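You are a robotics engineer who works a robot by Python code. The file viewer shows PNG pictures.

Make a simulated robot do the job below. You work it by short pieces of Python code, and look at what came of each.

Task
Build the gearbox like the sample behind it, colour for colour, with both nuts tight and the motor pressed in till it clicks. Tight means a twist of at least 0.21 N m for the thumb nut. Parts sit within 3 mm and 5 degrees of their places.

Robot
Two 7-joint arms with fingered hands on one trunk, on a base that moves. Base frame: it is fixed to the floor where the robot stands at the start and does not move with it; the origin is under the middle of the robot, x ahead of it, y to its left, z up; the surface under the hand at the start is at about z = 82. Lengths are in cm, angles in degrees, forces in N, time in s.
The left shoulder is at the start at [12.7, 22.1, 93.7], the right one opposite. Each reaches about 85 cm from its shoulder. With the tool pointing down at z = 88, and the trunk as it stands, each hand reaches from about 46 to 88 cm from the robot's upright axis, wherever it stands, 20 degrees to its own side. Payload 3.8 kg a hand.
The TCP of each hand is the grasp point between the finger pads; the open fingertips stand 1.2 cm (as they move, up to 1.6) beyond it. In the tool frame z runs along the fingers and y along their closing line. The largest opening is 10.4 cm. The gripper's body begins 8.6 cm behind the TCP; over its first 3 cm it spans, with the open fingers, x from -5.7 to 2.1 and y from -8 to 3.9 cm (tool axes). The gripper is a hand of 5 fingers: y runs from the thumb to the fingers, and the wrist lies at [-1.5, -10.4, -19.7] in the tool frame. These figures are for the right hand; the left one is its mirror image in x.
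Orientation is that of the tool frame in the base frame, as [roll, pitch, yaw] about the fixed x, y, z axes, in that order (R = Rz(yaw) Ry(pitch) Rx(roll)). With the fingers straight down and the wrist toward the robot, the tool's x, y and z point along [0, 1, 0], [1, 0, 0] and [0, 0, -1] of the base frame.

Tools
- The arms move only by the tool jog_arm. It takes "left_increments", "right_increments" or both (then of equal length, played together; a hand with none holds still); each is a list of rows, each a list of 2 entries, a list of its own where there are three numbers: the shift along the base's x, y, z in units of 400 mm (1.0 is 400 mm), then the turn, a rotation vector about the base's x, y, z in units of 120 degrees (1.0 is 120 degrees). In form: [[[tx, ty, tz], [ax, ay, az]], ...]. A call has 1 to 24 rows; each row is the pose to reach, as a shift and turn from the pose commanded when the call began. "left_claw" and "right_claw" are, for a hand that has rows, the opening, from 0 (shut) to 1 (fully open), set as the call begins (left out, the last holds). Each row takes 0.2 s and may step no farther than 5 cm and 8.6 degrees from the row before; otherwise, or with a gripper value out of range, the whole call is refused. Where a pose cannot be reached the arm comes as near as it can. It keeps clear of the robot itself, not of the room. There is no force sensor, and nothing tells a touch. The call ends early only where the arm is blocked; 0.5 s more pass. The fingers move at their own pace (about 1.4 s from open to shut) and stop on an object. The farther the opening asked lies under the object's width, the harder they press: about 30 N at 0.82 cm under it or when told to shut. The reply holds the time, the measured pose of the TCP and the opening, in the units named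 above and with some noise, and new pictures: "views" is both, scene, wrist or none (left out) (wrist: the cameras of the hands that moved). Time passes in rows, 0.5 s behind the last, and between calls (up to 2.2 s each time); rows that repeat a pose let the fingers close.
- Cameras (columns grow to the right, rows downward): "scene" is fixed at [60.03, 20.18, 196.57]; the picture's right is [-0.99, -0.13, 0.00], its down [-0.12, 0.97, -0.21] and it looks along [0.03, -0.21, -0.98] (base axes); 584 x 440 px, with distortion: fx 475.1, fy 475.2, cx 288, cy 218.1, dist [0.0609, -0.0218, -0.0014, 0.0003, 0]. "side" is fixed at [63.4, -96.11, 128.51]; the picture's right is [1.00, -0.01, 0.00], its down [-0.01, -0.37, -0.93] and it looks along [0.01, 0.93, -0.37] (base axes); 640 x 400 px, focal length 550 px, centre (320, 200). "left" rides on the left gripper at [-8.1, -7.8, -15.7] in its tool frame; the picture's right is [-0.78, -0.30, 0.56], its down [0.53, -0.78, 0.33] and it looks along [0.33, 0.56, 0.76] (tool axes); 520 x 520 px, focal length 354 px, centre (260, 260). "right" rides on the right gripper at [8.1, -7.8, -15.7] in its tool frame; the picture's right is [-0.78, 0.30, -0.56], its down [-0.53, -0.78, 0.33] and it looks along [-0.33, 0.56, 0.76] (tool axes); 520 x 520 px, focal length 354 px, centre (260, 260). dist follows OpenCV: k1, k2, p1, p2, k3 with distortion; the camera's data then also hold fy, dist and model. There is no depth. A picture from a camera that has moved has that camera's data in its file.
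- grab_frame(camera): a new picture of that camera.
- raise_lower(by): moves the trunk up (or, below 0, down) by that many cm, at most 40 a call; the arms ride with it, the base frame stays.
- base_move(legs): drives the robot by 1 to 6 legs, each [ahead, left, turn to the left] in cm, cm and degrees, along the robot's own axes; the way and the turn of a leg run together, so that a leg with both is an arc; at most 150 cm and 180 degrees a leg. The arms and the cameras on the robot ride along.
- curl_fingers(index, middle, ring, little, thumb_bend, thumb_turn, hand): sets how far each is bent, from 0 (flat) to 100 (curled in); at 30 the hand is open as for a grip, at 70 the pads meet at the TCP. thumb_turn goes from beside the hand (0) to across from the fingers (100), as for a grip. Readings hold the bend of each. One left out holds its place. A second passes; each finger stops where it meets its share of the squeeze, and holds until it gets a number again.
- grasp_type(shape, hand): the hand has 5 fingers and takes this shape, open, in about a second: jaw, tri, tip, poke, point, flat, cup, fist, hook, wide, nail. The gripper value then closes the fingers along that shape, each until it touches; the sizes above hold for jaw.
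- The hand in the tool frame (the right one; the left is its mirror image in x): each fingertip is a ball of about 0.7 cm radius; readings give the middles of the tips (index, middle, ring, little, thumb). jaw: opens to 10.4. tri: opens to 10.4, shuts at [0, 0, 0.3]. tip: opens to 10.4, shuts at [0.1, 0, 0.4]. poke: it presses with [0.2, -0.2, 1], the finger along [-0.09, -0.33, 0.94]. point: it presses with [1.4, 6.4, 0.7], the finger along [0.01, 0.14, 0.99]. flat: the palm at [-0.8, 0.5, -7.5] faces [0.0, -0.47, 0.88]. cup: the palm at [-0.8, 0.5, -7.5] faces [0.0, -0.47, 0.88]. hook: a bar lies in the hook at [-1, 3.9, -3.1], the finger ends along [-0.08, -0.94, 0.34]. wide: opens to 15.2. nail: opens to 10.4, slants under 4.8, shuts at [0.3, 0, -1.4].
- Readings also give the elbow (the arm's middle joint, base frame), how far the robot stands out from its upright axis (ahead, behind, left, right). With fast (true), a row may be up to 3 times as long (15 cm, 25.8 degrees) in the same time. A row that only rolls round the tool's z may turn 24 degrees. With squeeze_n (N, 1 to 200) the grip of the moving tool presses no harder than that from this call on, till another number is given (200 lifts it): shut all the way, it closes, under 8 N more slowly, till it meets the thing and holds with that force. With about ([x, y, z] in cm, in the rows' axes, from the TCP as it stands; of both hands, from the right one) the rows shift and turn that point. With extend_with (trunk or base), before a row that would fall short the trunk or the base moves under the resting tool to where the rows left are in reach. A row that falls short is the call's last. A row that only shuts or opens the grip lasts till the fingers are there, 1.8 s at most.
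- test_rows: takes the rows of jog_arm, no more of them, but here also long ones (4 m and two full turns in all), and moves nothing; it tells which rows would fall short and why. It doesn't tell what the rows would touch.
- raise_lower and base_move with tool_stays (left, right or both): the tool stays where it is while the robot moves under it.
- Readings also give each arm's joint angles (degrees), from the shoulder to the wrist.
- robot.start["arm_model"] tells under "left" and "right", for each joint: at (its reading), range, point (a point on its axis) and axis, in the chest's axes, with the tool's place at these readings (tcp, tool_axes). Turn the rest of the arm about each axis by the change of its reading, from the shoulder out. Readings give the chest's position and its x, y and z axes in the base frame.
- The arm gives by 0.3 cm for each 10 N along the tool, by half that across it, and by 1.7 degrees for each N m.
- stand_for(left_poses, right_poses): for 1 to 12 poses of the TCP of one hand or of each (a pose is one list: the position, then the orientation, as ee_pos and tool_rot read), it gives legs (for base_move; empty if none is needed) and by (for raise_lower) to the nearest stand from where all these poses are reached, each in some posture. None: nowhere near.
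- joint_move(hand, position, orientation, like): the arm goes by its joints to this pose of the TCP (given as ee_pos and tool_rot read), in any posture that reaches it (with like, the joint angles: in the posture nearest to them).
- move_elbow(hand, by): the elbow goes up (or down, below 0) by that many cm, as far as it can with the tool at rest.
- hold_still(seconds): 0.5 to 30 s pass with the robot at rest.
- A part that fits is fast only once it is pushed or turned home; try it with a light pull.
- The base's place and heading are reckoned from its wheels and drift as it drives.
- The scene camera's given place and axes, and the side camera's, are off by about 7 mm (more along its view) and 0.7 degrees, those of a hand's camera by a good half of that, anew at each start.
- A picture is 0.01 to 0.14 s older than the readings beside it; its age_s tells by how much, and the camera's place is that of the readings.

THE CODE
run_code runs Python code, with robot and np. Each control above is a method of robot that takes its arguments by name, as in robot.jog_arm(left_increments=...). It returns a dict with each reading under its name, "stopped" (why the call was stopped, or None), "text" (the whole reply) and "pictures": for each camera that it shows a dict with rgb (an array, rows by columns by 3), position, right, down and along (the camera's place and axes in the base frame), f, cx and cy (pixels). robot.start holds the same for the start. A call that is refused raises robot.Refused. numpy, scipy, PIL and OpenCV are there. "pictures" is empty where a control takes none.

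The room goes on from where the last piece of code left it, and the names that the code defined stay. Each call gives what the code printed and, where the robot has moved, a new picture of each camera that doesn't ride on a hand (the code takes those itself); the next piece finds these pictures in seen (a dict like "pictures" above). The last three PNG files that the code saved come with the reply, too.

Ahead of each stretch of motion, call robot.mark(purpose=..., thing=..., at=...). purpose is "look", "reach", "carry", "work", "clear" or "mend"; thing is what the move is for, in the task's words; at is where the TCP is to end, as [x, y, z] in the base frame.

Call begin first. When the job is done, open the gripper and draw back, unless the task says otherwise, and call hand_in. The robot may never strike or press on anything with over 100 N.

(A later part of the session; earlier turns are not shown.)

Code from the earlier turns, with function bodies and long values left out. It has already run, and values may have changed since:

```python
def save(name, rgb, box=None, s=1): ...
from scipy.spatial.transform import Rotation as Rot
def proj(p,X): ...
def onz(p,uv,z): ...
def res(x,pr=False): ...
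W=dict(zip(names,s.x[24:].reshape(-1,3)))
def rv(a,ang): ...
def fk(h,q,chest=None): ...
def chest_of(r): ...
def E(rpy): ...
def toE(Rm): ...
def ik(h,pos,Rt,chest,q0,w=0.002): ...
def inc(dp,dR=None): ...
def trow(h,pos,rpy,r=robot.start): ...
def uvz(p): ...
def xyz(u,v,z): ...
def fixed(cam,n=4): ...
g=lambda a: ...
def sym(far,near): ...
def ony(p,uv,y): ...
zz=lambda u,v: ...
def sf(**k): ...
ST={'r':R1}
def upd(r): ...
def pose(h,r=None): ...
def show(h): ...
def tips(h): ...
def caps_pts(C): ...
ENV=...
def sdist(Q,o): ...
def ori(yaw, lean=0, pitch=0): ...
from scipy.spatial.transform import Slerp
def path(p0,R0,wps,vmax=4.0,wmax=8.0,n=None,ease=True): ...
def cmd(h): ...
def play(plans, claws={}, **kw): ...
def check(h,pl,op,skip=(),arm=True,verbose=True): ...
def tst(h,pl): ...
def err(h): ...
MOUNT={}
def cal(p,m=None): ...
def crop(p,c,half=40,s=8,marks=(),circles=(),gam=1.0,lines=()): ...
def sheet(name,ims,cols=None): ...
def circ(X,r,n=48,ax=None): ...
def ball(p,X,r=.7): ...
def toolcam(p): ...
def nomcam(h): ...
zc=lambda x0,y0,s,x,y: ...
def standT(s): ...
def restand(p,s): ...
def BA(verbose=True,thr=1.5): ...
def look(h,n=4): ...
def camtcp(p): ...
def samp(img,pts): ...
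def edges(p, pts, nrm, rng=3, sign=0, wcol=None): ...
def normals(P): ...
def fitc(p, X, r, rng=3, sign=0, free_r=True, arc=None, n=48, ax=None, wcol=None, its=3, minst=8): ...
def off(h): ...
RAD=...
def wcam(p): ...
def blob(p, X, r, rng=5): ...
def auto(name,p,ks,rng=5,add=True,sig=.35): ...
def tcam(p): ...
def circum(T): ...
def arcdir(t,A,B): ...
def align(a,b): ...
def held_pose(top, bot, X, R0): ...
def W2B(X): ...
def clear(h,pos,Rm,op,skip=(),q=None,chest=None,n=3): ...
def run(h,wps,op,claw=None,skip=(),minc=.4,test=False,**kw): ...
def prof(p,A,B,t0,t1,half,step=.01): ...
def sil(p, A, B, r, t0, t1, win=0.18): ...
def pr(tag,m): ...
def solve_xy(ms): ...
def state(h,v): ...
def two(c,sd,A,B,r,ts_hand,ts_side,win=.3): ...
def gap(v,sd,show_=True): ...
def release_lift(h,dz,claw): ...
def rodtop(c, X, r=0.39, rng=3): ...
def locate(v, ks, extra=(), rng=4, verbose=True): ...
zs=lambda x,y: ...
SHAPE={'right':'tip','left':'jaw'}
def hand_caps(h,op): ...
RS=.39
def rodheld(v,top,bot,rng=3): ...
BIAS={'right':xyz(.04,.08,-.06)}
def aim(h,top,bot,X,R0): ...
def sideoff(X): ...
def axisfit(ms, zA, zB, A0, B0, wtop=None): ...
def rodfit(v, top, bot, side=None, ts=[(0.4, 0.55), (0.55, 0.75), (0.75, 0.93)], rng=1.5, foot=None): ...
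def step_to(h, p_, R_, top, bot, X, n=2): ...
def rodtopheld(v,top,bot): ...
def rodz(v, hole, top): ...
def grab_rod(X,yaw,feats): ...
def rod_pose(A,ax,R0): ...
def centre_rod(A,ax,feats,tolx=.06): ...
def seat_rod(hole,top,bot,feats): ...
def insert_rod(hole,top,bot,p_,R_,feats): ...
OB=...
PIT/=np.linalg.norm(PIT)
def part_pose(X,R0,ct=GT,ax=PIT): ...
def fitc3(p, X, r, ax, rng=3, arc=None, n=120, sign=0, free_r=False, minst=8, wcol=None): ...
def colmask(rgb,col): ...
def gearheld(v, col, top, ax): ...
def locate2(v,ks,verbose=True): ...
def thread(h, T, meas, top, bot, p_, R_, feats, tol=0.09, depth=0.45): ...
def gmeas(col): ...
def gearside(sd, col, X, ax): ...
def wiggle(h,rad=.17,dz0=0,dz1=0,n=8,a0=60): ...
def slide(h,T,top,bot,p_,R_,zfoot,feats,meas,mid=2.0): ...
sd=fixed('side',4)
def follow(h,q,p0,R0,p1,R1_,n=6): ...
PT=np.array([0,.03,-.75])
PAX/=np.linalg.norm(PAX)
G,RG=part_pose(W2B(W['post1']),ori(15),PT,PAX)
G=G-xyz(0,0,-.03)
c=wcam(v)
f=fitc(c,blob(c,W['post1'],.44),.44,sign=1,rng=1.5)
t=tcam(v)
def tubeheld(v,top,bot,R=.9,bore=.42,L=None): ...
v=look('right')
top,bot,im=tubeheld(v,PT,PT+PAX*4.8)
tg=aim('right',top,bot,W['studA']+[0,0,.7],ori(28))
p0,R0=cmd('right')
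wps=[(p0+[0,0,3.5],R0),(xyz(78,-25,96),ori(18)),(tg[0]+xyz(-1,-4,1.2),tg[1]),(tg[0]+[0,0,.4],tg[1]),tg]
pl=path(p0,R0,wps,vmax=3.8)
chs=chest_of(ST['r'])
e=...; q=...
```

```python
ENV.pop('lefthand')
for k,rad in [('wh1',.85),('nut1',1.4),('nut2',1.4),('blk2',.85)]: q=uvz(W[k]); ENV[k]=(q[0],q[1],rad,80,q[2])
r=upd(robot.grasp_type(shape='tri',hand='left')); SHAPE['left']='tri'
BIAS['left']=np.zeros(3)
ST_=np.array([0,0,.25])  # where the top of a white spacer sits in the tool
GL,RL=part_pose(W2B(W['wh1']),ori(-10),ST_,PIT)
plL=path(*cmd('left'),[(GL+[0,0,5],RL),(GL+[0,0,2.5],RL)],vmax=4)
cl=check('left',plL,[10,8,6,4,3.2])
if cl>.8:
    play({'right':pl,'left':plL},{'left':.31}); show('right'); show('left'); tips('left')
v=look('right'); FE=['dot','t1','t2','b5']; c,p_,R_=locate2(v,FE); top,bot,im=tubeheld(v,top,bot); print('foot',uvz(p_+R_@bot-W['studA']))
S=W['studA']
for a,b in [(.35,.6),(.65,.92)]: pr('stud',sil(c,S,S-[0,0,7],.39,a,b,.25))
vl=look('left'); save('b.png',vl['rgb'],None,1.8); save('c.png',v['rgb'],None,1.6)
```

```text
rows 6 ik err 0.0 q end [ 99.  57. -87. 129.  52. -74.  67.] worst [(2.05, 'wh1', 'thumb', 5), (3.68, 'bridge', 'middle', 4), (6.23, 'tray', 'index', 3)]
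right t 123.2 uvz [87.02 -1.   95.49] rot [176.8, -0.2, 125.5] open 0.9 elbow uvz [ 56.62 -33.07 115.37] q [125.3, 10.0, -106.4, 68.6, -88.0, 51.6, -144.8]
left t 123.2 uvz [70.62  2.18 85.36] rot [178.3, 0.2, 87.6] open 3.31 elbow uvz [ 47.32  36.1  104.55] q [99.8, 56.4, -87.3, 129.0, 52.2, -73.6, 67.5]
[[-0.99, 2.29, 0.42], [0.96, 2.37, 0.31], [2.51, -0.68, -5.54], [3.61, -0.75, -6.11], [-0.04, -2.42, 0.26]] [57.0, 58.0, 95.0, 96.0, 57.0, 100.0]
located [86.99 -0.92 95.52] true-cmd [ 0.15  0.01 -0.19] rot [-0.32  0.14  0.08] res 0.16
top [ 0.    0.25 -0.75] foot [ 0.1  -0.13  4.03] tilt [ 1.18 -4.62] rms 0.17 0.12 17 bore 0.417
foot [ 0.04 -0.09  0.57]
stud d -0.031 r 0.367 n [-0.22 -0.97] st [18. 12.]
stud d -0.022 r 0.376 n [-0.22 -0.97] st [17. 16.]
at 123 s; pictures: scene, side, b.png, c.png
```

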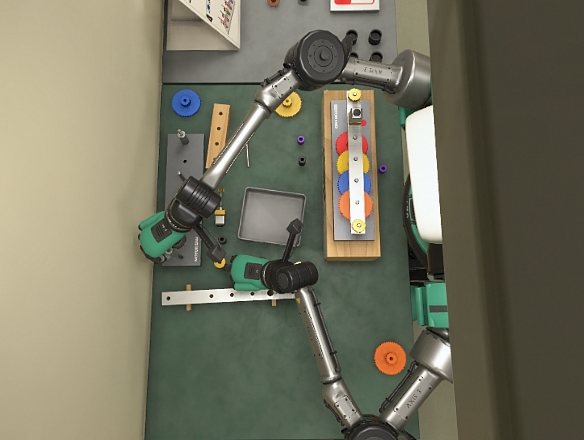

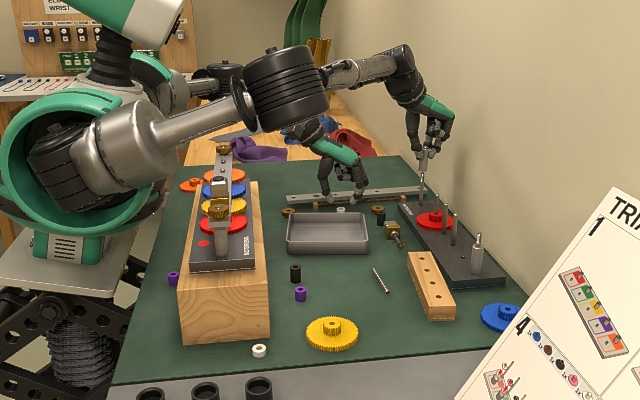

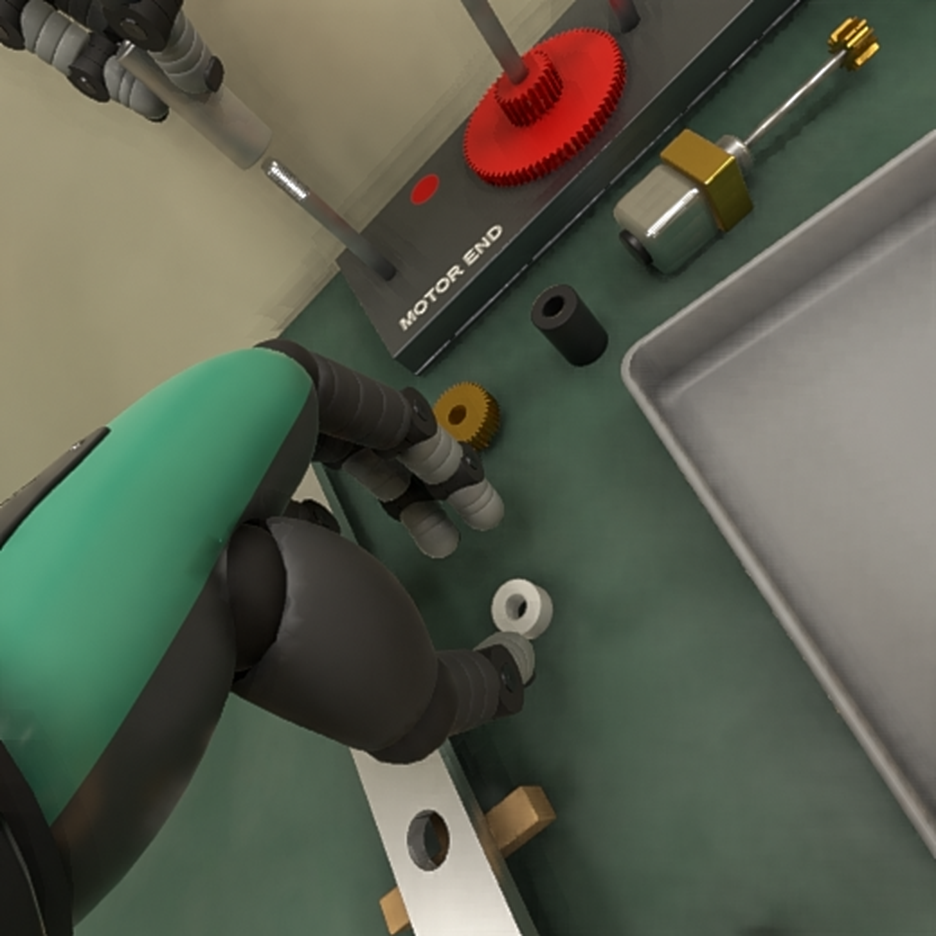

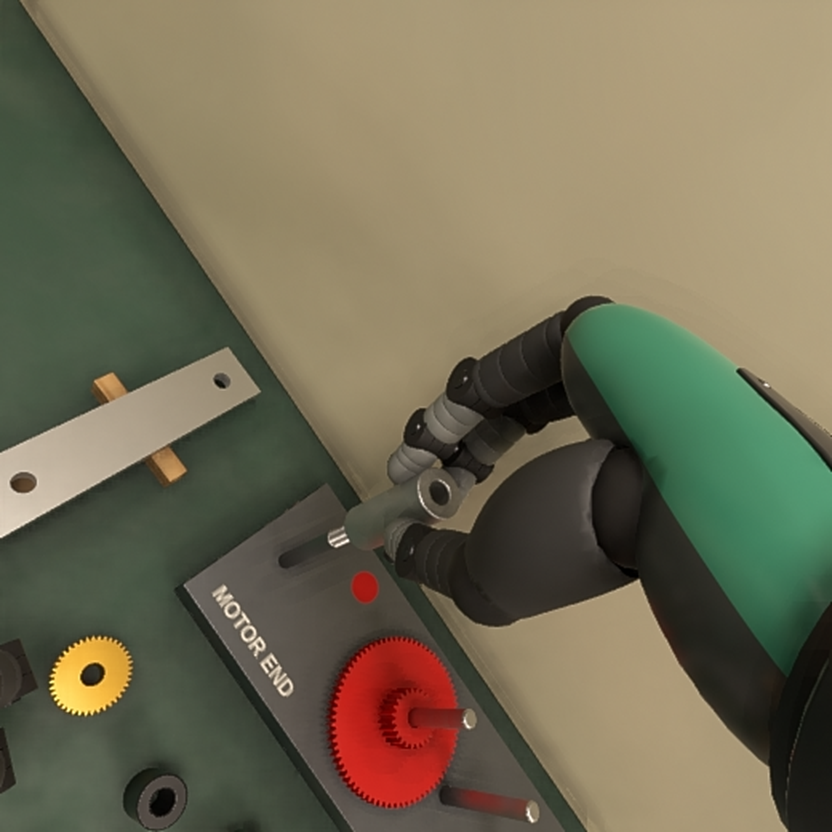

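```python
ims,_=auto('v10',vl,['dot','blk2','nut1','wh1','bm'],rng=6,sig=.35)
ims2,_=auto('v11',v,['dot','b5','b3','nut1','blk2'],rng=4,sig=.35)
for k in ['t1','t2']: f=rodtop(wcam(v),W[k]); OB.append(('v11',k,f['uv'],.35)); ims2.append(crop(v,f['uv'],14,6,[f['uv']],[f['pts']],.6))
t=tcam(vl); 
for j in [0,1,4]: ims2.append(crop(t,proj(t,vl['tips'][j])[0],21,4,[],[ball(t,vl['tips'][j])],.6))
sheet('b.png',ims+ims2,8)
BA(verbose=False); print(MOUNT); print({k:uvz(W[k]) for k in ['studA','t1','t2','wh1','blk2','nut1']})
def thread(h,T,meas,top,bot,p_,R_,feats,tol=.1,depth=.32,pre=True):
    ims=[]
    for it in range(3):
        if pre or it:
            tg=step_to(h,p_,R_,top,bot,T+[0,0,.22]); play({h:path(*cmd(h),[tg],n=2)})
            v=look(h); c,p_,R_=locate2(v,feats); top,bot,im=meas(v,top,bot); ims=[im]
        B=p_+R_@bot; print('foot',uvz(B-T)); d=(T-B)*[1,1,0]
        if np.linalg.norm(d)<tol: break
    else: sheet('a.png',ims); return top,bot,False
    p0,R0=cmd(h); h0=(B-T)[2]
    play({h:[(p0+d*.5+[0,0,-z],R0) for z in np.linspace(.1,h0+depth,5)]})
    for it in range(2):
        v=look(h); c,p_,R_=locate2(v,feats); t2,b2,im=meas(v,top,bot); B=p_+R_@b2; print('foot',uvz(B-T)); ims=ims[:1]+[im]
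        ok=(B-T)[2]<-.19 and (p_-cmd(h)[0])[2]<.13 and np.linalg.norm(t2-top)<.12
        if ok or it: break
        print('wiggle'); wiggle(h,.17,.1,0)
    sheet('a.png',ims); ST['last']=(p_,R_)
    return t2,b2,ok
c,p_,R_=locate2(v,FE)
top,bot,ok=thread('right',W['studA'],tubeheld,top,bot,p_,R_,FE); print(ok)
```

```text
dot [-0.01  0.01] 0.83 0.06 48 | blk2 [-0.06  0.03] 0.41 0.17 48 | nut1 [-0.05  0.05] 0.42 0.05 48 | wh1 [-0.05  0.05] 0.41 0.09 48 | bm [-0.05  0.09] 0.76 0.08 48 | 
dot [-0.15  0.05] 0.8 0.02 48 | b5 [-0.11  0.05] 0.43 0.06 48 | b3 [-0.09  0.03] 0.44 0.04 48 | nut1 [-0.11  0.06] 0.42 0.07 48 | blk2 [-0.11  0.08] 0.45 0.17 48 | 
{'left': array([-0.11,  0.09,  0.25, -0.  , -0.  ,  0.  ]), 'right': array([-0.43,  0.32, -0.57,  0.01, -0.  , -0.  ])}
{'studA': array([86.95, -0.66, 90.93]), 't1': array([ 86.92, -10.08,  89.99]), 't2': array([ 86.9 , -14.87,  89.99]), 'wh1': array([70.45,  2.54, 82.74]), 'blk2': array([77.39, -4.78, 84.59]), 'nut1': array([78.05,  0.53, 83.27])}
located [86.95 -0.88 95.53] true-cmd [ 0.12  0.04 -0.17] rot [-0.3   0.14  0.03] res 0.07
located [86.72 -0.73 95.24] true-cmd [ 0.05  0.08 -0.11] rot [ 0.18  0.16 -0.01] res 0.11
top [ 0.03  0.24 -0.75] foot [ 0.05 -0.14  4.04] tilt [ 0.27 -4.51] rms 0.11 0.14 17 bore 0.425
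foot [-0.05  0.02  0.28]
located [86.72 -0.75 94.68] true-cmd [ 0.02  0.06 -0.08] rot [ 0.22  0.17 -0.03] res 0.12
top [ 0.01  0.2  -0.75] foot [ 0.01 -0.07  4.04] tilt [-0.03 -3.24] rms 0.07 0.07 17 bore 0.43
foot [ 0.02 -0.01 -0.29]
True
at 125 s; pictures: scene, side, b.png, a.png
```

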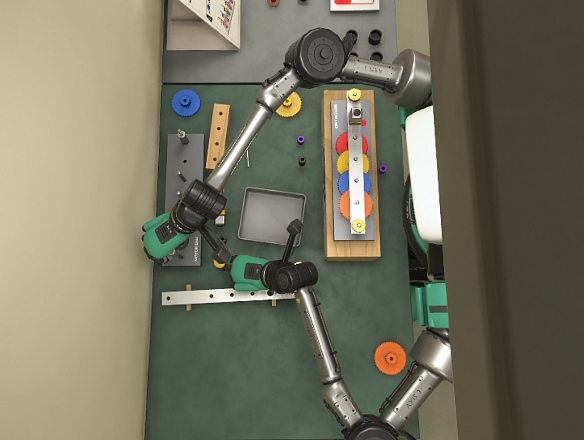

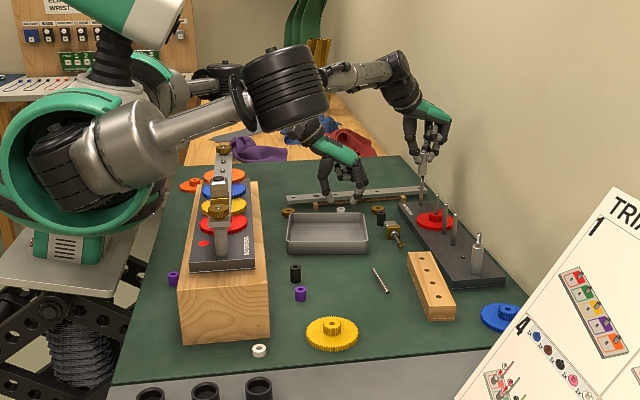

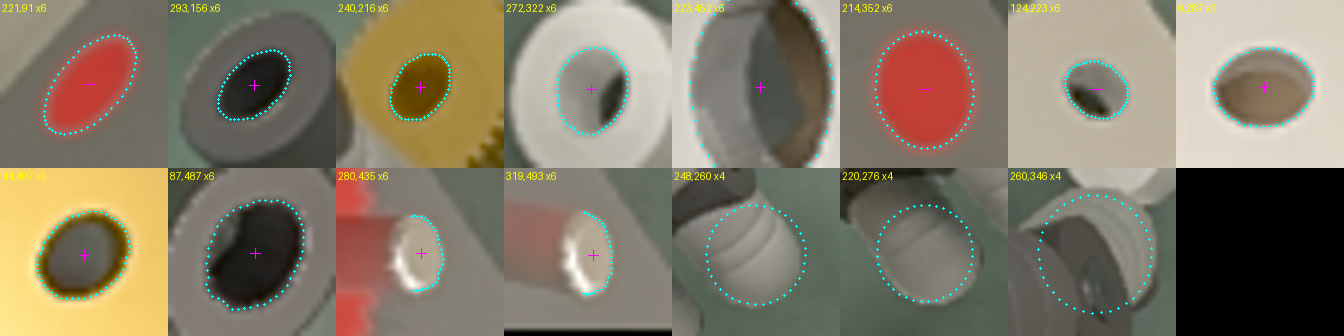

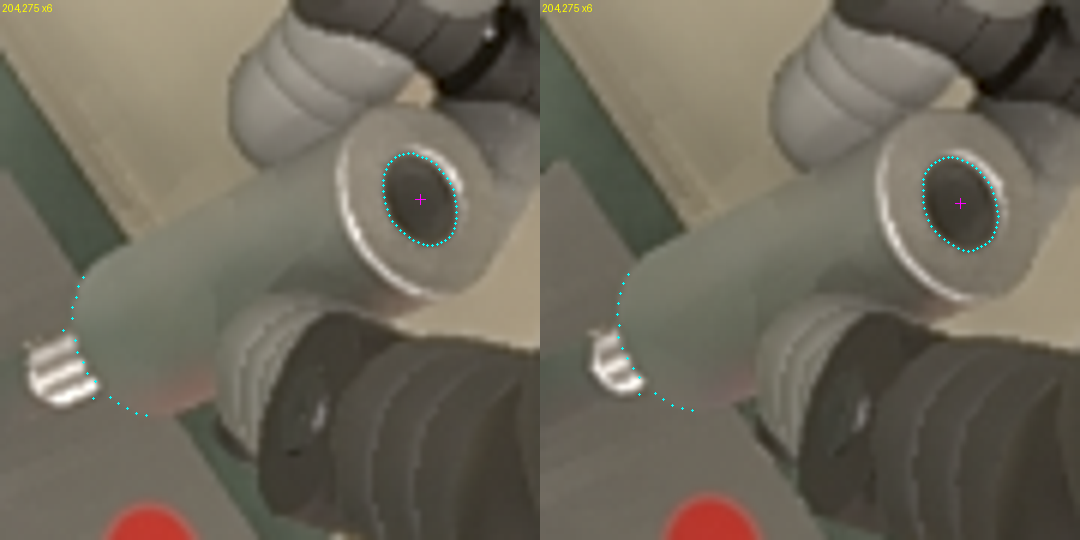

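```python
ok=slide('right',W['studA'],top,bot,*ST['last'],83.86+.35,FE,lambda v,t,b:(t,b,crop(v,(250,320),45,5,[],[],.65)),mid=3); print(ok); show('right')
if ok:
    p0,R0=cmd('right'); robot.mark(purpose='clear',thing='post',at=(p0+[0,0,5]).tolist())
    play({'right':[(p0,R0)]},{'right':.3}); tips('right')
    q=uvz(W['studA']); ENV['postA']=(q[0],q[1],.9,80,88.7); ENV['studA']=(q[0],q[1],.39,80,90.93)
    v=look('right'); sheet('a.png',[crop(v,(250,320),60,5,[],[],.65)])
chs=chest_of(ST['r'])
for yaw in [0,10,20,30]:
  for lean in [0,5]:
    p=W['yel']; Rm=ori(yaw,lean); q,e=follow('right',np.array(ST['r']['right_joint angles']),*cmd('right'),p,Rm,8); print(yaw,lean,round(e,2),np.round(q),uvz(fk('right',q,chs)[2][3]),clear('right',p,Rm,4.3,['yel','yelw','table'],q,chs,2))
```

```text
skip dot 0.76 0.15 37
located [86.89 -0.77 91.57] true-cmd [ 0.09  0.03 -0.19] rot [-0.2  -0.12  0.04] res 0.15
foot [ 0.09 -0.06 -3.4 ]
skip t2 0.42 [-0.23  0.23  0.  ]
skip dot 0.85 0.46 28
located [86.87 -0.71 88.26] true-cmd [ 0.07  0.09 -0.07] rot [-0.22 -0.15 -0.09] res 0.05
foot over plate [0.08 0.   0.36]
True
right t 128.0 uvz [87.02 -0.85 88.18] rot [176.8, 0.6, 125.6] open 0.93 elbow uvz [ 57.07 -32.85 113.1 ] q [119.5, 9.4, -111.4, 70.8, -95.4, 44.7, -138.3]
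[[0.96, 2.14, 0.4], [-0.92, 2.2, 0.37], [-2.51, -0.83, -5.64], [-3.64, -0.79, -6.2], [-0.08, -2.39, 0.33]] [58.0, 58.0, 96.0, 96.0, 57.0, 100.0]
0 0 0.0 [ 133.  109. -123.  144. -123.   65. -138.] [ 23.18 -59.19 101.59] [(2.46, 'sbridge', 'cam'), (2.59, 'smotor', 'cam')]
0 5 0.0 [ 132.  111. -121.  142. -118.   61. -141.] [ 22.02 -58.9  101.34] [(2.62, 'snutA', 'cam'), (2.74, 'sbridge', 'cam')]
10 0 0.0 [ 133.  110. -122.  141. -115.   61. -153.] [ 22.47 -59.   101.35] [(1.13, 'snutA', 'cam'), (1.22, 'sbridge', 'cam')]
10 5 0.0 [ 132.  112. -120.  139. -109.   58. -156.] [ 21.84 -58.84 101.28] [(1.56, 'snutA', 'cam'), (1.79, 'sbridge', 'cam')]
20 0 0.0 [ 133.  111. -121.  138. -106.   58. -168.] [ 22.33 -58.97 101.33] [(0.18, 'snutA', 'cam'), (0.33, 'sbridge', 'cam')]
20 5 0.0 [ 132.  111. -120.  135. -100.   57. -171.] [ 22.19 -58.95 101.43] [(1.27, 'sbridge', 'cam'), (1.37, 'snutA', 'cam')]
30 0 1.64 [  39.  116.  -41.  137.  -90.   27. -172.] [ 26.   -57.83 117.48] [(0.25, 'sbridge', 'cam'), (0.56, 'snutA', 'cam')]
30 5 2.92 [  54.  109.  -52.  136.  -90.   36. -172.] [ 25.42 -59.18 113.05] [(1.84, 'sbridge', 'cam'), (2.15, 'snutA', 'cam')]
at 130 s; pictures: scene, side, a.png
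```

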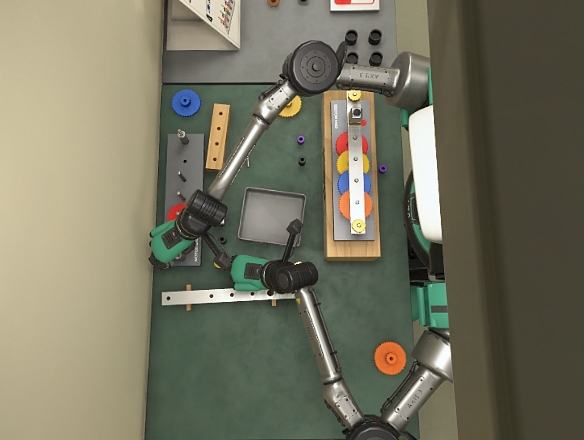

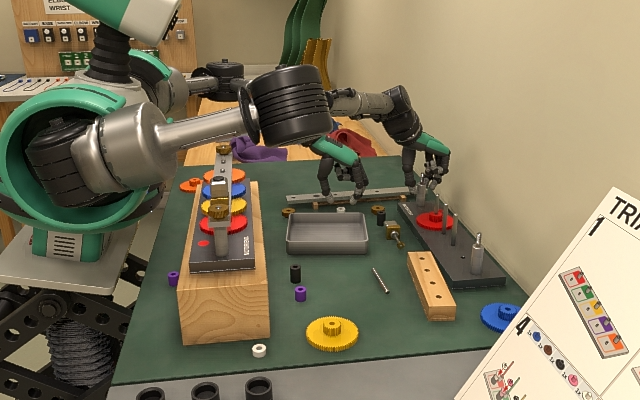

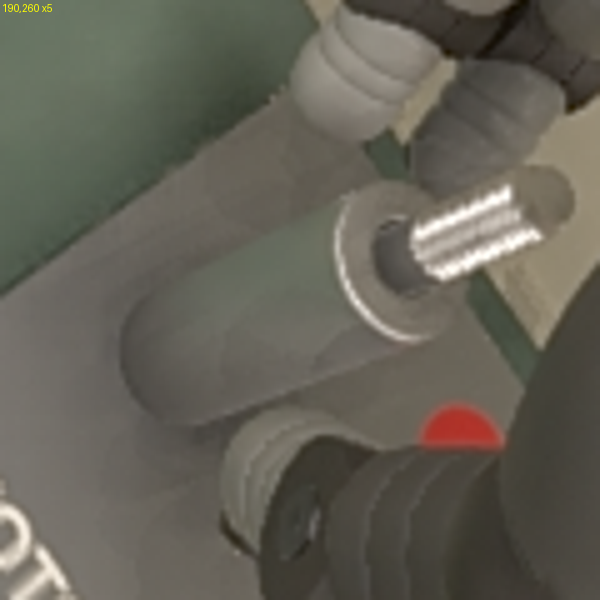

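```python
GT=np.array([0,-.03,-.05]); PIT=np.array([0,-.035,1.]); PIT/=np.linalg.norm(PIT)
q=uvz(W['yel']); ENV['yelw']=(q[0],q[1],3.7,80,82.55)
p0,R0=cmd('right'); G,RG=part_pose(W2B(W['yel']),ori(8),GT,PIT); G=G-xyz(.05,0,-.05)
robot.mark(purpose='reach',thing='yellow gear',at=G.tolist())
ok=run('right',[(p0+[0,0,2.5],R0),(p0+[0,0,5],R0),(xyz(80,-12,96),ori(20)),(xyz(68,-36,93),ori(10)),(G+xyz(1.2,0,4),RG),(G+[0,0,1.6],RG)],[3,3,3,4.3],claw=.42,skip=['yel','yelw','postA'],minc=.6,vmax=4,test=True)
v=look('right'); c=wcam(v); f=fitc(c,blob(c,W['yel'],.41),.41,sign=1,rng=1.5); t=tcam(v)
print('yellow off',onz(t,f['uv'],GT[2]+1.6)-(GT+PIT*1.6),uvz(f['X']-W['yel']))
vl=look('left'); cl_,pl_,Rl_=locate2(vl,['dot','blk2','nut1','bm']); fl=fitc(cl_,W['wh1'],.85,sign=-1,rng=2,arc=(arcdir(cl_,W['wh1']-[0,0,1],W['wh1']),100)); print('white',uvz(fl['X']-W['wh1']),fl['r'],Rl_.T@(W['wh1']-pl_))
sheet('a.png',[crop(c,f['uv'],60,4,[f['uv']],[f['pts']],.7),crop(cl_,fl['uv'],40,6,[fl['uv']],[fl['pts']],.7)]); save('b.png',v['rgb'],None,1.5)
```

```text
rows 16 ik err 0.0 q end [ 137.  113. -122.  143. -116.   64. -152.] worst [(1.03, 'studA', 'index', 0), (1.34, 'snutA', 'cam', 15), (2.15, 'wall', 'middle', 1)]
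every row is in reach
right t 133.4 uvz [ 61.5  -40.34  85.25] rot [178.2, -0.2, 105.6] open 4.31 elbow uvz [ 21.88 -58.99 100.19] q [134.8, 112.4, -119.3, 143.3, -114.6, 63.6, -151.8]
yellow off [ 0.16 -0.05  0.  ] [-0.1   0.06  0.  ]
skip nut1 0.42 0.06 48
located [70.53  2.4  85.35] true-cmd [ 0.02 -0.   -0.12] rot [-0.16  0.01  0.05] res 0.06
white [0.02 0.02 0.  ] 0.8961382133805097 [ 0.13 -0.18  2.6 ]
at 133 s; pictures: scene, side, a.png, b.png
```

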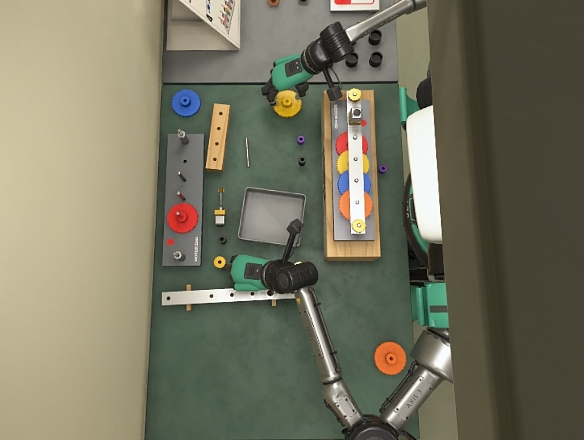

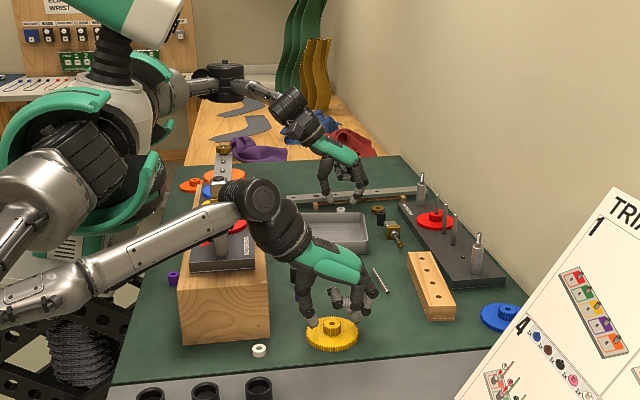

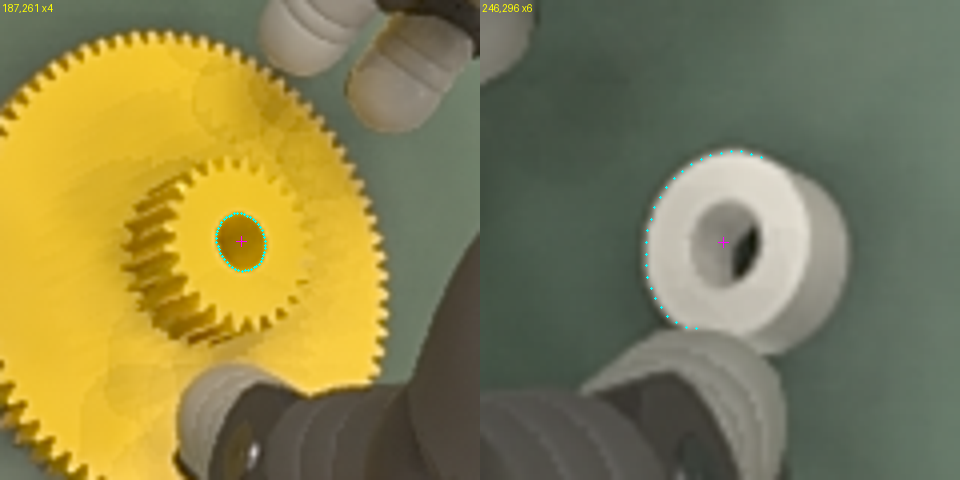

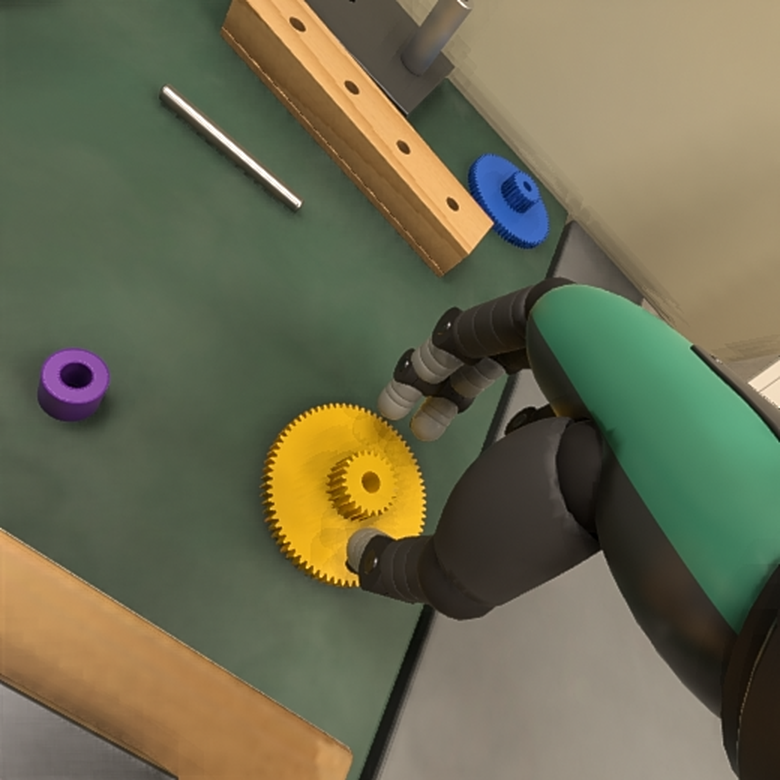

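```python
robot.mark(purpose='reach',thing='white spacer',at=GL.tolist())
RAD.update({'nut1':.42,'nut2':.42,'b5':.43,'b3':.43,'b2':.43,'b1':.43,'b0':.43})
ST_=np.array([0,-.03,.2])
p1=W['wh1']-Rl_@ST_; dl=p1-pl_+[0,0,-.06]; a,Ra=cmd('left'); b,Rb=cmd('right')
play({'left':path(a,Ra,[(a+dl*[1,1,.6],Ra),(a+dl,Ra)],n=4),'right':path(b,Rb,[(b+Rb@[.12,-.03,0]+[0,0,-1.58],Rb)],n=3)})
vl=look('left'); cl_,pl_,Rl_=locate2(vl,['dot','blk2','bm']); print('white in tool',Rl_.T@(W['wh1']-pl_)); tips('left')
play({'left':[cmd('left')]},{'left':0.0},squeeze_n=6); tips('left'); show('left')
robot.mark(purpose='reach',thing='yellow gear',at=G.tolist())
play({'right':[cmd('right')]},{'right':0.0},squeeze_n=15); tips('right'); show('right')
vl2=look('left'); v=look('right'); gtop,gax,im=gearheld(v,'yel',GT,PIT)
t=tcam(vl2)
sheet('a.png',[crop(t,proj(t,ST_)[0],40,8,[proj(t,ST_)[0]],[],.8),im])
```

```text
located [70.4   2.49 83.24] true-cmd [-0.06 -0.05  0.24] rot [-0.28  0.06  0.01] res 0.1
white in tool [0.07 0.03 0.5 ]
[[-0.99, 2.29, 0.42], [0.96, 2.37, 0.31], [2.51, -0.68, -5.54], [3.61, -0.75, -6.11], [0.07, -2.33, 0.3]] [57.0, 58.0, 95.0, 96.0, 57.0, 100.0]
[[-0.9, 0.59, 0.38], [0.9, 0.89, 0.42], [2.46, -0.69, -5.91], [3.54, -0.72, -6.39], [0.06, -1.66, 0.41]] [69.0, 68.0, 98.0, 99.0, 66.0, 100.0]
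left t 136.4 uvz [70.21  2.17 83.31] rot [178.5, 0.2, 87.5] open 0.44 elbow uvz [ 47.05  35.82 103.89] q [96.9, 56.4, -88.9, 128.5, 48.5, -71.7, 68.5]
[[0.7, 1.88, 0.47], [-0.93, 1.84, 0.48], [-2.49, -0.72, -5.52], [-3.64, -0.79, -6.2], [0.0, -1.93, 0.36]] [60.0, 61.0, 95.0, 96.0, 62.0, 100.0]
right t 137.7 uvz [ 61.23 -40.17  84.04] rot [178.3, -0.1, 105.6] open 1.96 elbow uvz [ 21.6  -58.97 101.07] q [131.7, 112.2, -120.3, 143.2, -117.3, 60.7, -150.7]
hub [ 0.18  0.22 -0.05] tilt [ 0.73 -0.36] edge [-1.89  0.96] n 123 bore r 0.412
at 138 s; pictures: scene, side, a.png
```

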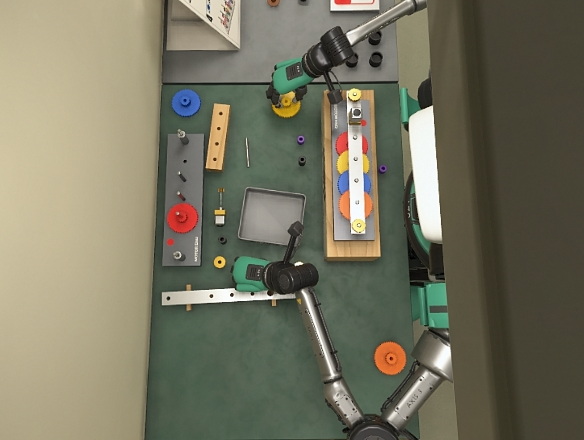

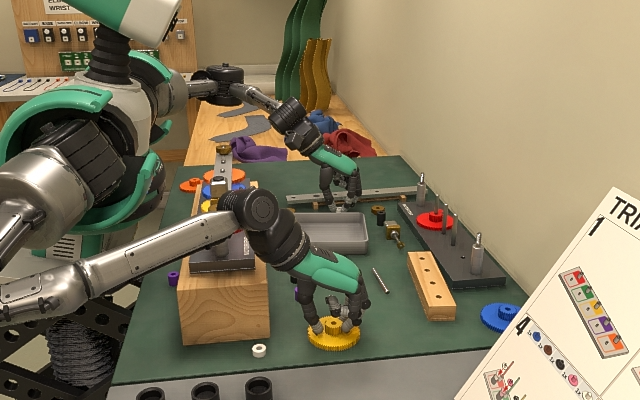

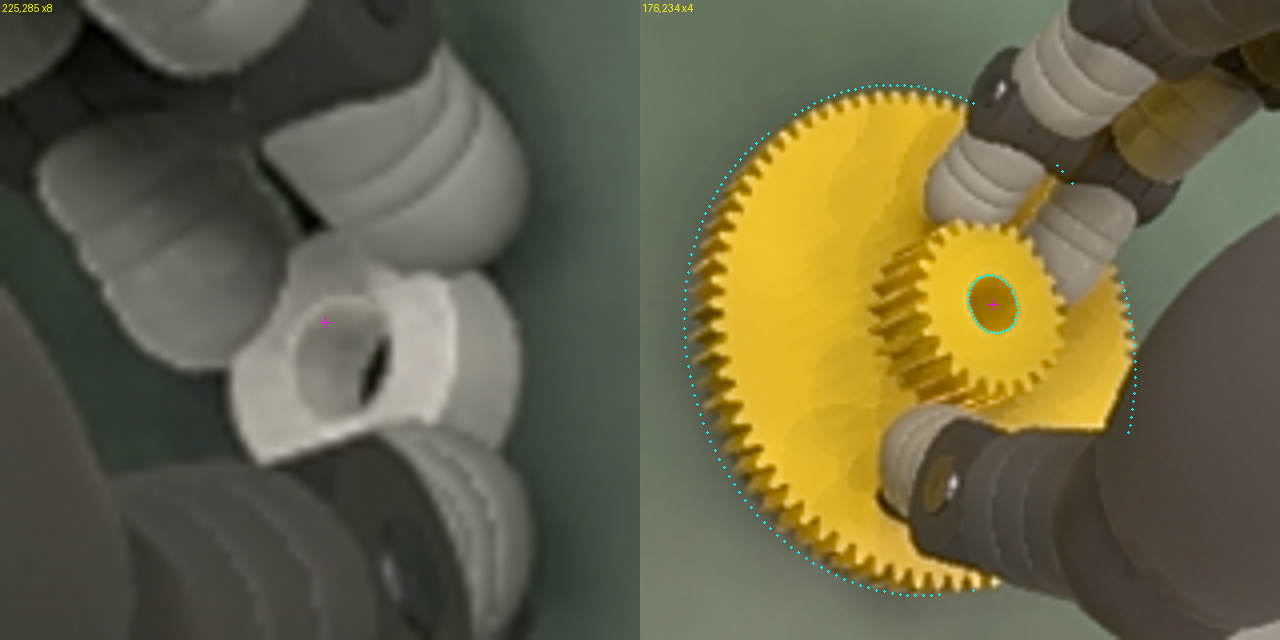

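```python
RAD['pur1']=.43
c,p_,R_=locate2(v,['pur1']); zy=(R_.T@(W['yel']-p_)); print('yellow hub in tool by map',zy)
robot.mark(purpose='carry',thing='white spacer',at=(W['h2']+[0,0,2.5]).tolist())
a,Ra=cmd('left'); play({'left':[(a+[0,0,.7],Ra),(a+[0,0,1.3],Ra)]}); tips('left')
vl3=look('left'); t3=tcam(vl3); sd=fixed('side',4)
sheet('a.png',[crop(t,proj(t,ST_)[0],40,7,[proj(t,ST_)[0]],[],.8),crop(t3,proj(t,ST_)[0],40,7,[proj(t,ST_)[0]],[],.8)])
```

```text
located [ 61.31 -40.15  84.03] true-cmd [-0.02 -0.01  0.15] rot [0.1  0.15 0.02] res 0.01
yellow hub in tool by map [-0.    0.1   0.18]
[[-0.91, 0.67, 0.4], [0.94, 0.99, 0.41], [2.47, -0.49, -6.53], [3.72, -0.56, -7.03], [0.12, -1.51, 0.47]] [69.0, 68.0, 100.0, 100.0, 67.0, 100.0]
at 139 s; pictures: scene, side, a.png
```

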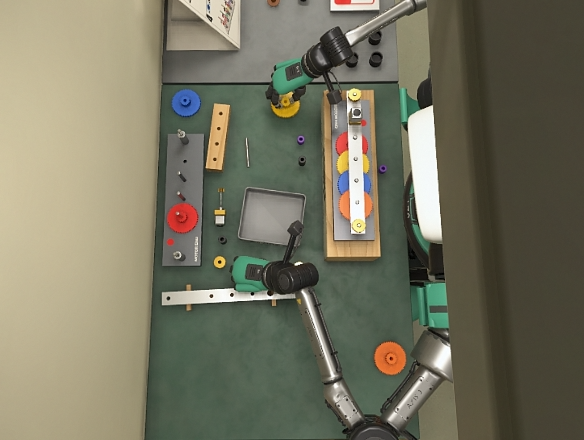

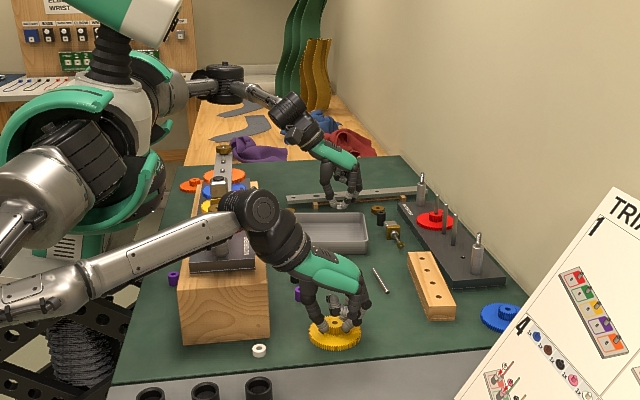

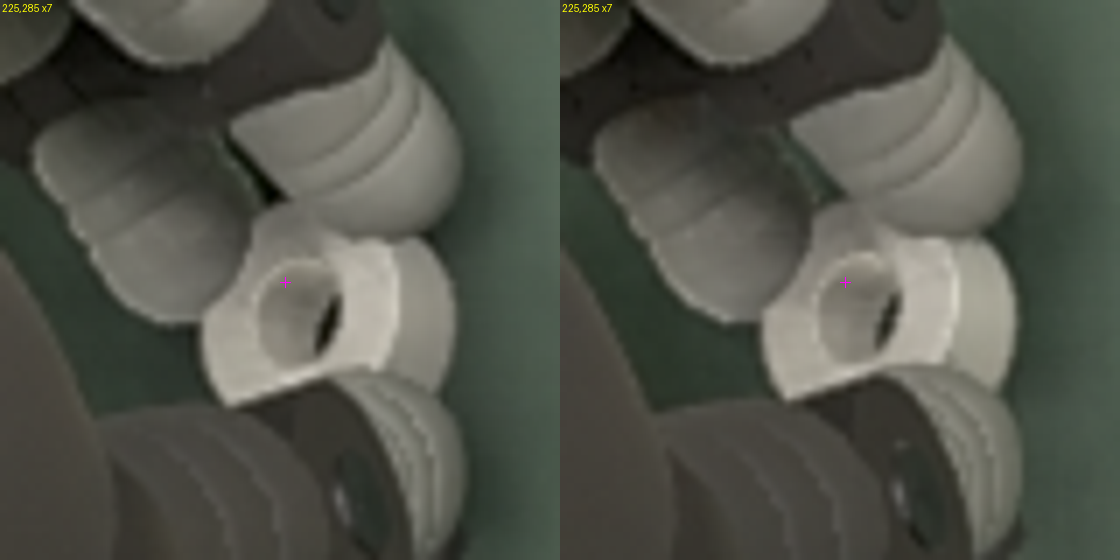

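```python
def spheld(L,R=.9):
    def m(v,top,bot):
        t=tcam(v); ax=(bot-top)/np.linalg.norm(bot-top)
        fo=fitc(t,top,.43,rng=2.5,ax=ax,minst=3,free_r=False); top=fo['X']
        fb=fitc(t,top+ax*(L-.03),R,rng=2.5,free_r=False,arc=(arcdir(t,top,top+ax*L),50),ax=ax,minst=3); a2=(fb['X']-top); a2/=np.linalg.norm(a2)
        w=min(1,L/2.5); a2=a2*w+ax*(1-w); a2/=np.linalg.norm(a2); bot=top+a2*L
        print('top',top,'foot',bot,'tilt',np.degrees(a2[:2]),'rms',round(fo['rms'],2),round(fb['rms'],2),fb['n'])
        return top,bot,crop(t,proj(t,(top+bot)/2)[0],36,7,[fo['uv']],[fo['pts'],fb['pts']],.7)
    return m
top=onz(t3,zc(225,285,7,858-560,307),.5); top,bot,im=spheld(.9)(vl3,top,top+PIT*.9)
ENV.pop('wh1')
BIAS['left']=xyz(0,0,-.1)
tg=aim('left',top,bot,W['t2']+[0,0,.6],ori(-25)); a,Ra=cmd('left')
ok=run('left',[(a+xyz(1,-1.5,4),Ra),(xyz(79,-10,93.5),ori(-20)),(tg[0]+[0,0,.6],tg[1]),tg],1.0,minc=.2,vmax=3.5,skip=['t2'],test=True)
vl=look('left'); FL=['h4','t3','t1','studB']; c,p_,R_=locate2(vl,FL); top,bot,im2=spheld(.9)(vl,top,bot); print('foot',uvz(p_+R_@bot-W['t2']))
for a_,b_ in [(.3,.55),(.55,.85)]: pr('shaft',sil(c,W['t2'],W['h2'],RS,a_,b_,.25))
sheet('a.png',[im,im2]); save('b.png',vl['rgb'],None,1.6)
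```

```text
top [ 0.12 -0.11  0.5 ] foot [ 0.12 -0.15  1.4 ] tilt [ 0.06 -2.73] rms 0.33 0.09 13
rows 10 ik err 0.0 q end [105.  13. -82.  72.  66. -65.  37.] worst [(2.23, 'wall', 'middle', 9), (2.37, 'wall', 'middle', 8), (3.24, 'bridge', 'middle', 0)]
every row is in reach
left t 141.0 uvz [ 87.03 -15.07  92.1 ] rot [177.3, 0.0, 72.6] open 0.4 elbow uvz [ 57.99  17.01 106.73] q [104.6, 12.9, -81.7, 71.4, 65.0, -65.2, 36.8]
skip t1 0.13 [0.3 0.2 0. ]
skip studB 0.33 [-0.06 -0.02  0.  ]
located [ 86.98 -14.97  92.  ] true-cmd [ 0.05  0.04 -0.09] rot [ 0.12 -0.13  0.09] res 0.09
top [ 0.1  -0.18  0.5 ] foot [ 0.1 -0.2  1.4] tilt [ 0.1  -1.33] rms 0.51 0.1 12
foot [0.   0.05 0.6 ]
shaft d -0.005 r 0.402 n [ 0.32 -0.95] st [29. 12.]
shaft d 0.013 r 0.398 n [ 0.32 -0.95] st [34.  8.]
at 141 s; pictures: scene, side, a.png, b.png
```

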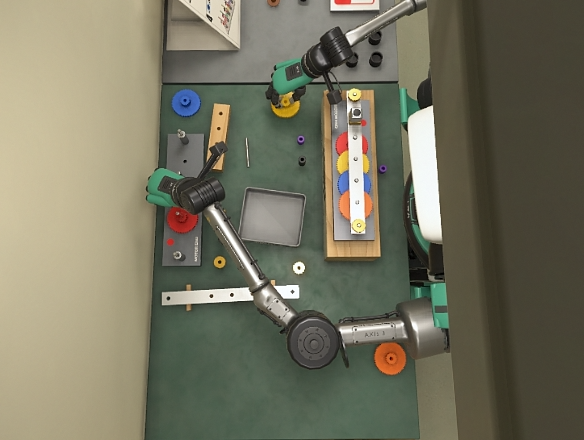

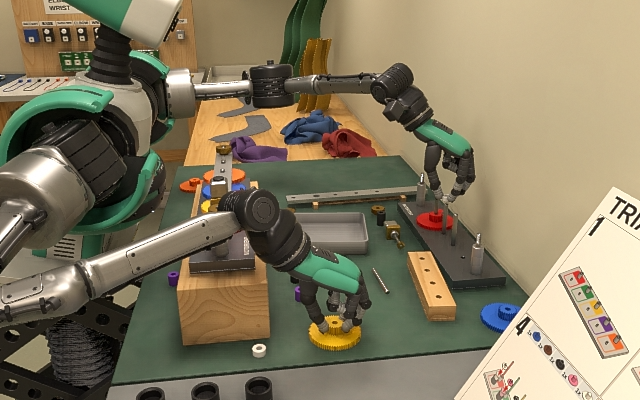

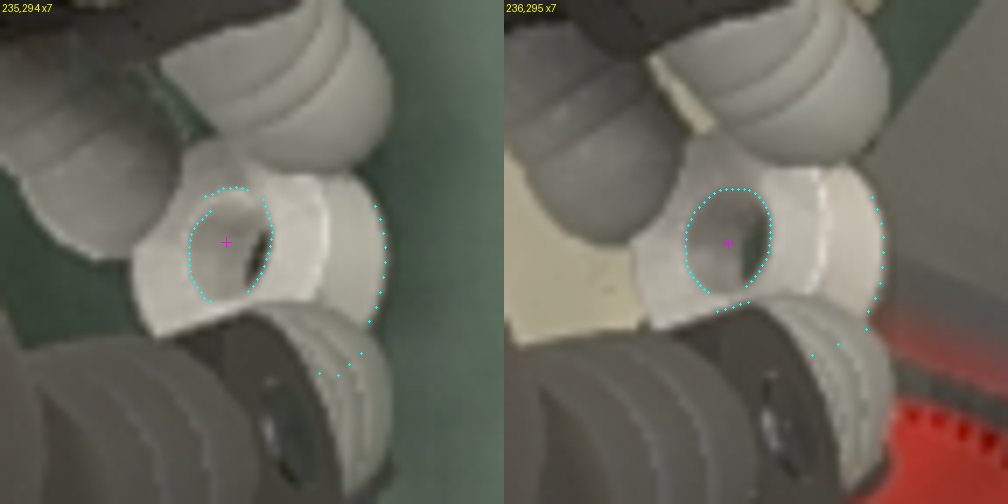

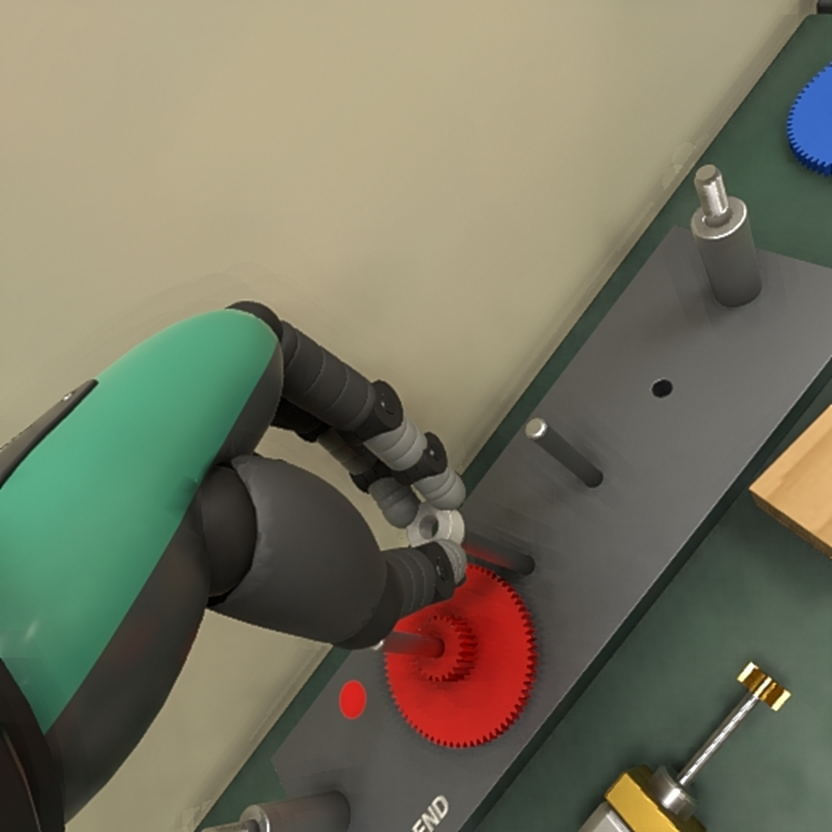

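```python
FL=['h4','t3']
top,bot,ok=thread('left',W['t2'],spheld(.9),top,bot,p_,R_,FL,pre=False); print(ok)
chs=chest_of(ST['r'])
for z in [87.5,87,86.5,86,85.5]: print(z,clear('left',W['h2']*[1,1,0]+[0,0,z],cmd('left')[1],3.0,['t2','plate'],n=2))
```

```text
foot [0.   0.05 0.6 ]
located [ 87.1  -14.99  91.13] true-cmd [ 0.18  0.05 -0.04] rot [ 0.07 -0.27  0.09] res 0.14
top [ 0.09 -0.18  0.5 ] foot [ 0.1  -0.18  1.4 ] tilt [ 0.51 -0.22] rms 0.45 0.04 11
foot [ 0.14  0.02 -0.26]
True
87.5 [(0.9, 't1', 'ring'), (1.87, 'wall', 'middle')]
87 [(0.65, 't1', 'ring'), (1.44, 'g1', 'thumb')]
86.5 [(0.52, 't1', 'little'), (0.97, 'g1', 'thumb')]
86 [(0.02, 't1', 'little'), (0.52, 'g1', 'thumb')]
85.5 [(-0.47, 't1', 'little'), (0.12, 'g1', 'thumb')]
at 142 s; pictures: scene, side, a.png
```

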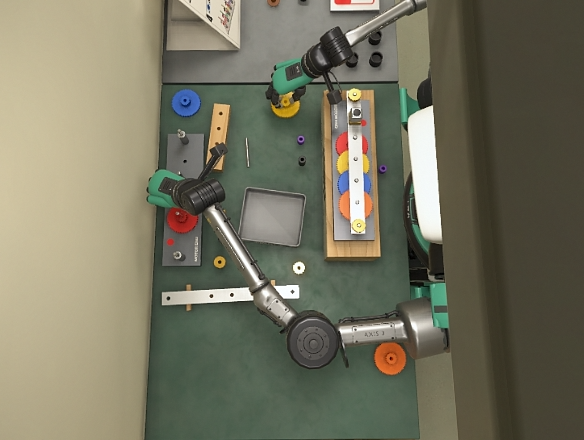

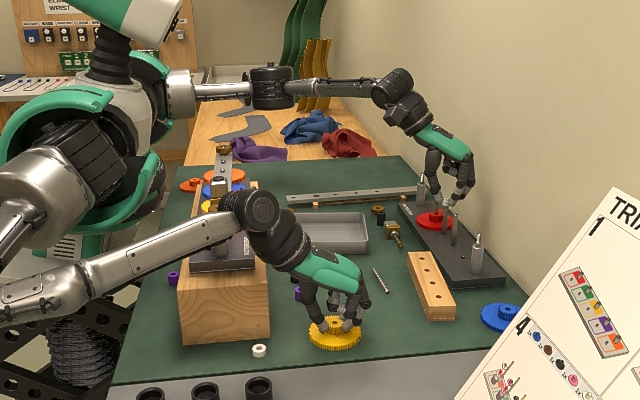

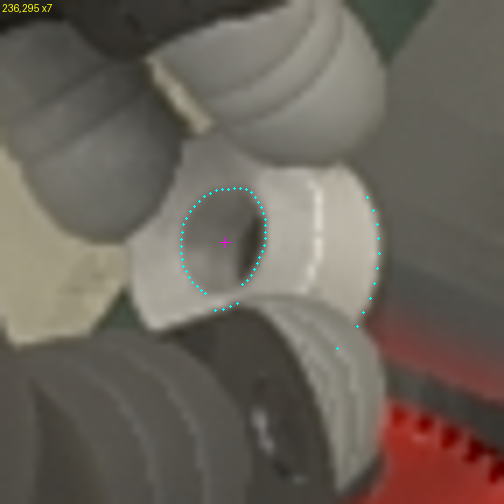

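```python
keep=lambda v,t,b:(t,b,crop(tcam(v),proj(tcam(v),t)[0],45,5,[],[],.65))
bot=top+PIT*.9
ok=slide('left',W['t2'],top,bot,*ST['last'],85.3,FL,keep,mid=1.5); print(ok)
if ok:
    a,Ra=cmd('left'); robot.mark(purpose='clear',thing='white spacer',at=(a+[0,0,5]).tolist())
    play({'left':[(a,Ra)]},{'left':.29}); tips('left')
    vl=look('left'); ims=[crop(vl,(280,330),50,5,[],[],.65)]
    BT=np.array([0,-.02,-.45]); G,RG=part_pose(W['blk2'],ori(-15),BT,PIT); G=G-BIAS['left']
    print(clear('left',G,RG,3.1,['blk2']))
    robot.mark(purpose='reach',thing='black spacer',at=G.tolist())
    run('left',[(a+[0,0,2.5],Ra),(a+[0,0,5.2],Ra),(a+xyz(-4,2.5,6),ori(-22)),(G+xyz(0,0,4.5),RG),(G+[0,0,2.3],RG)],3.0,minc=.3,vmax=3.5,skip=['t2','g1'])
    vl=look('left'); c,p_,R_=locate2(vl,['h4','nut1']); f=fitc(c,blob(c,W['blk2'],.42),.42,rng=1.5,minst=2); print(uvz(f['X']-W['blk2']),f['r'],R_.T@(f['X']-p_)-(BT+PIT*2.3))
    ims.append(crop(c,f['uv'],50,5,[f['uv']],[f['pts']],.5)); sheet('a.png',ims)
```

```text
located [ 86.96 -15.03  89.5 ] true-cmd [ 0.13  0.03 -0.17] rot [-0.26 -0.12  0.04] res 0.12
foot [-0.05 -0.02 -1.89]
skip t3 0.5 [-0.09 -0.03  0.  ]
located [ 86.96 -15.11  86.61] true-cmd [ 0.13 -0.04 -0.14] rot [-0.32 -0.03  0.11] res 0.01
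foot over plate [-0.05 -0.1   1.34]
True
[[-0.76, 2.18, 0.41], [0.88, 2.19, 0.48], [2.49, -0.7, -5.53], [3.64, -0.79, -6.23], [-0.04, -2.24, 0.34]] [59.0, 58.0, 95.0, 96.0, 58.0, 100.0]
[(0.42, 'tray', 'thumb'), (0.92, 'motor', 'index'), (1.11, 'plate', 'middle')]
rows 8 ik err 0.0 q end [100.  39. -86. 109.  54. -71.  60.] worst [(1.36, 'blk2', 'thumb', 7), (1.88, 'wall', 'middle', 0), (1.88, 'wall', 'middle', 1)]
left t 148.8 uvz [77.51 -4.84 86.4 ] rot [178.2, 0.3, 82.6] open 3.13 elbow uvz [ 53.27  29.37 104.5 ] q [100.2, 38.5, -85.8, 108.6, 54.9, -70.9, 59.8]
skip nut1 0.42 nan 0
located [77.6  -4.61 86.51] true-cmd [ 0.18  0.18 -0.04] rot [-0.14  0.2   0.01] res 0.01
[0.02 0.05 0.  ] 0.4373178157881892 [-0.16 -0.12  0.06]
at 149 s; pictures: scene, side, a.png
```

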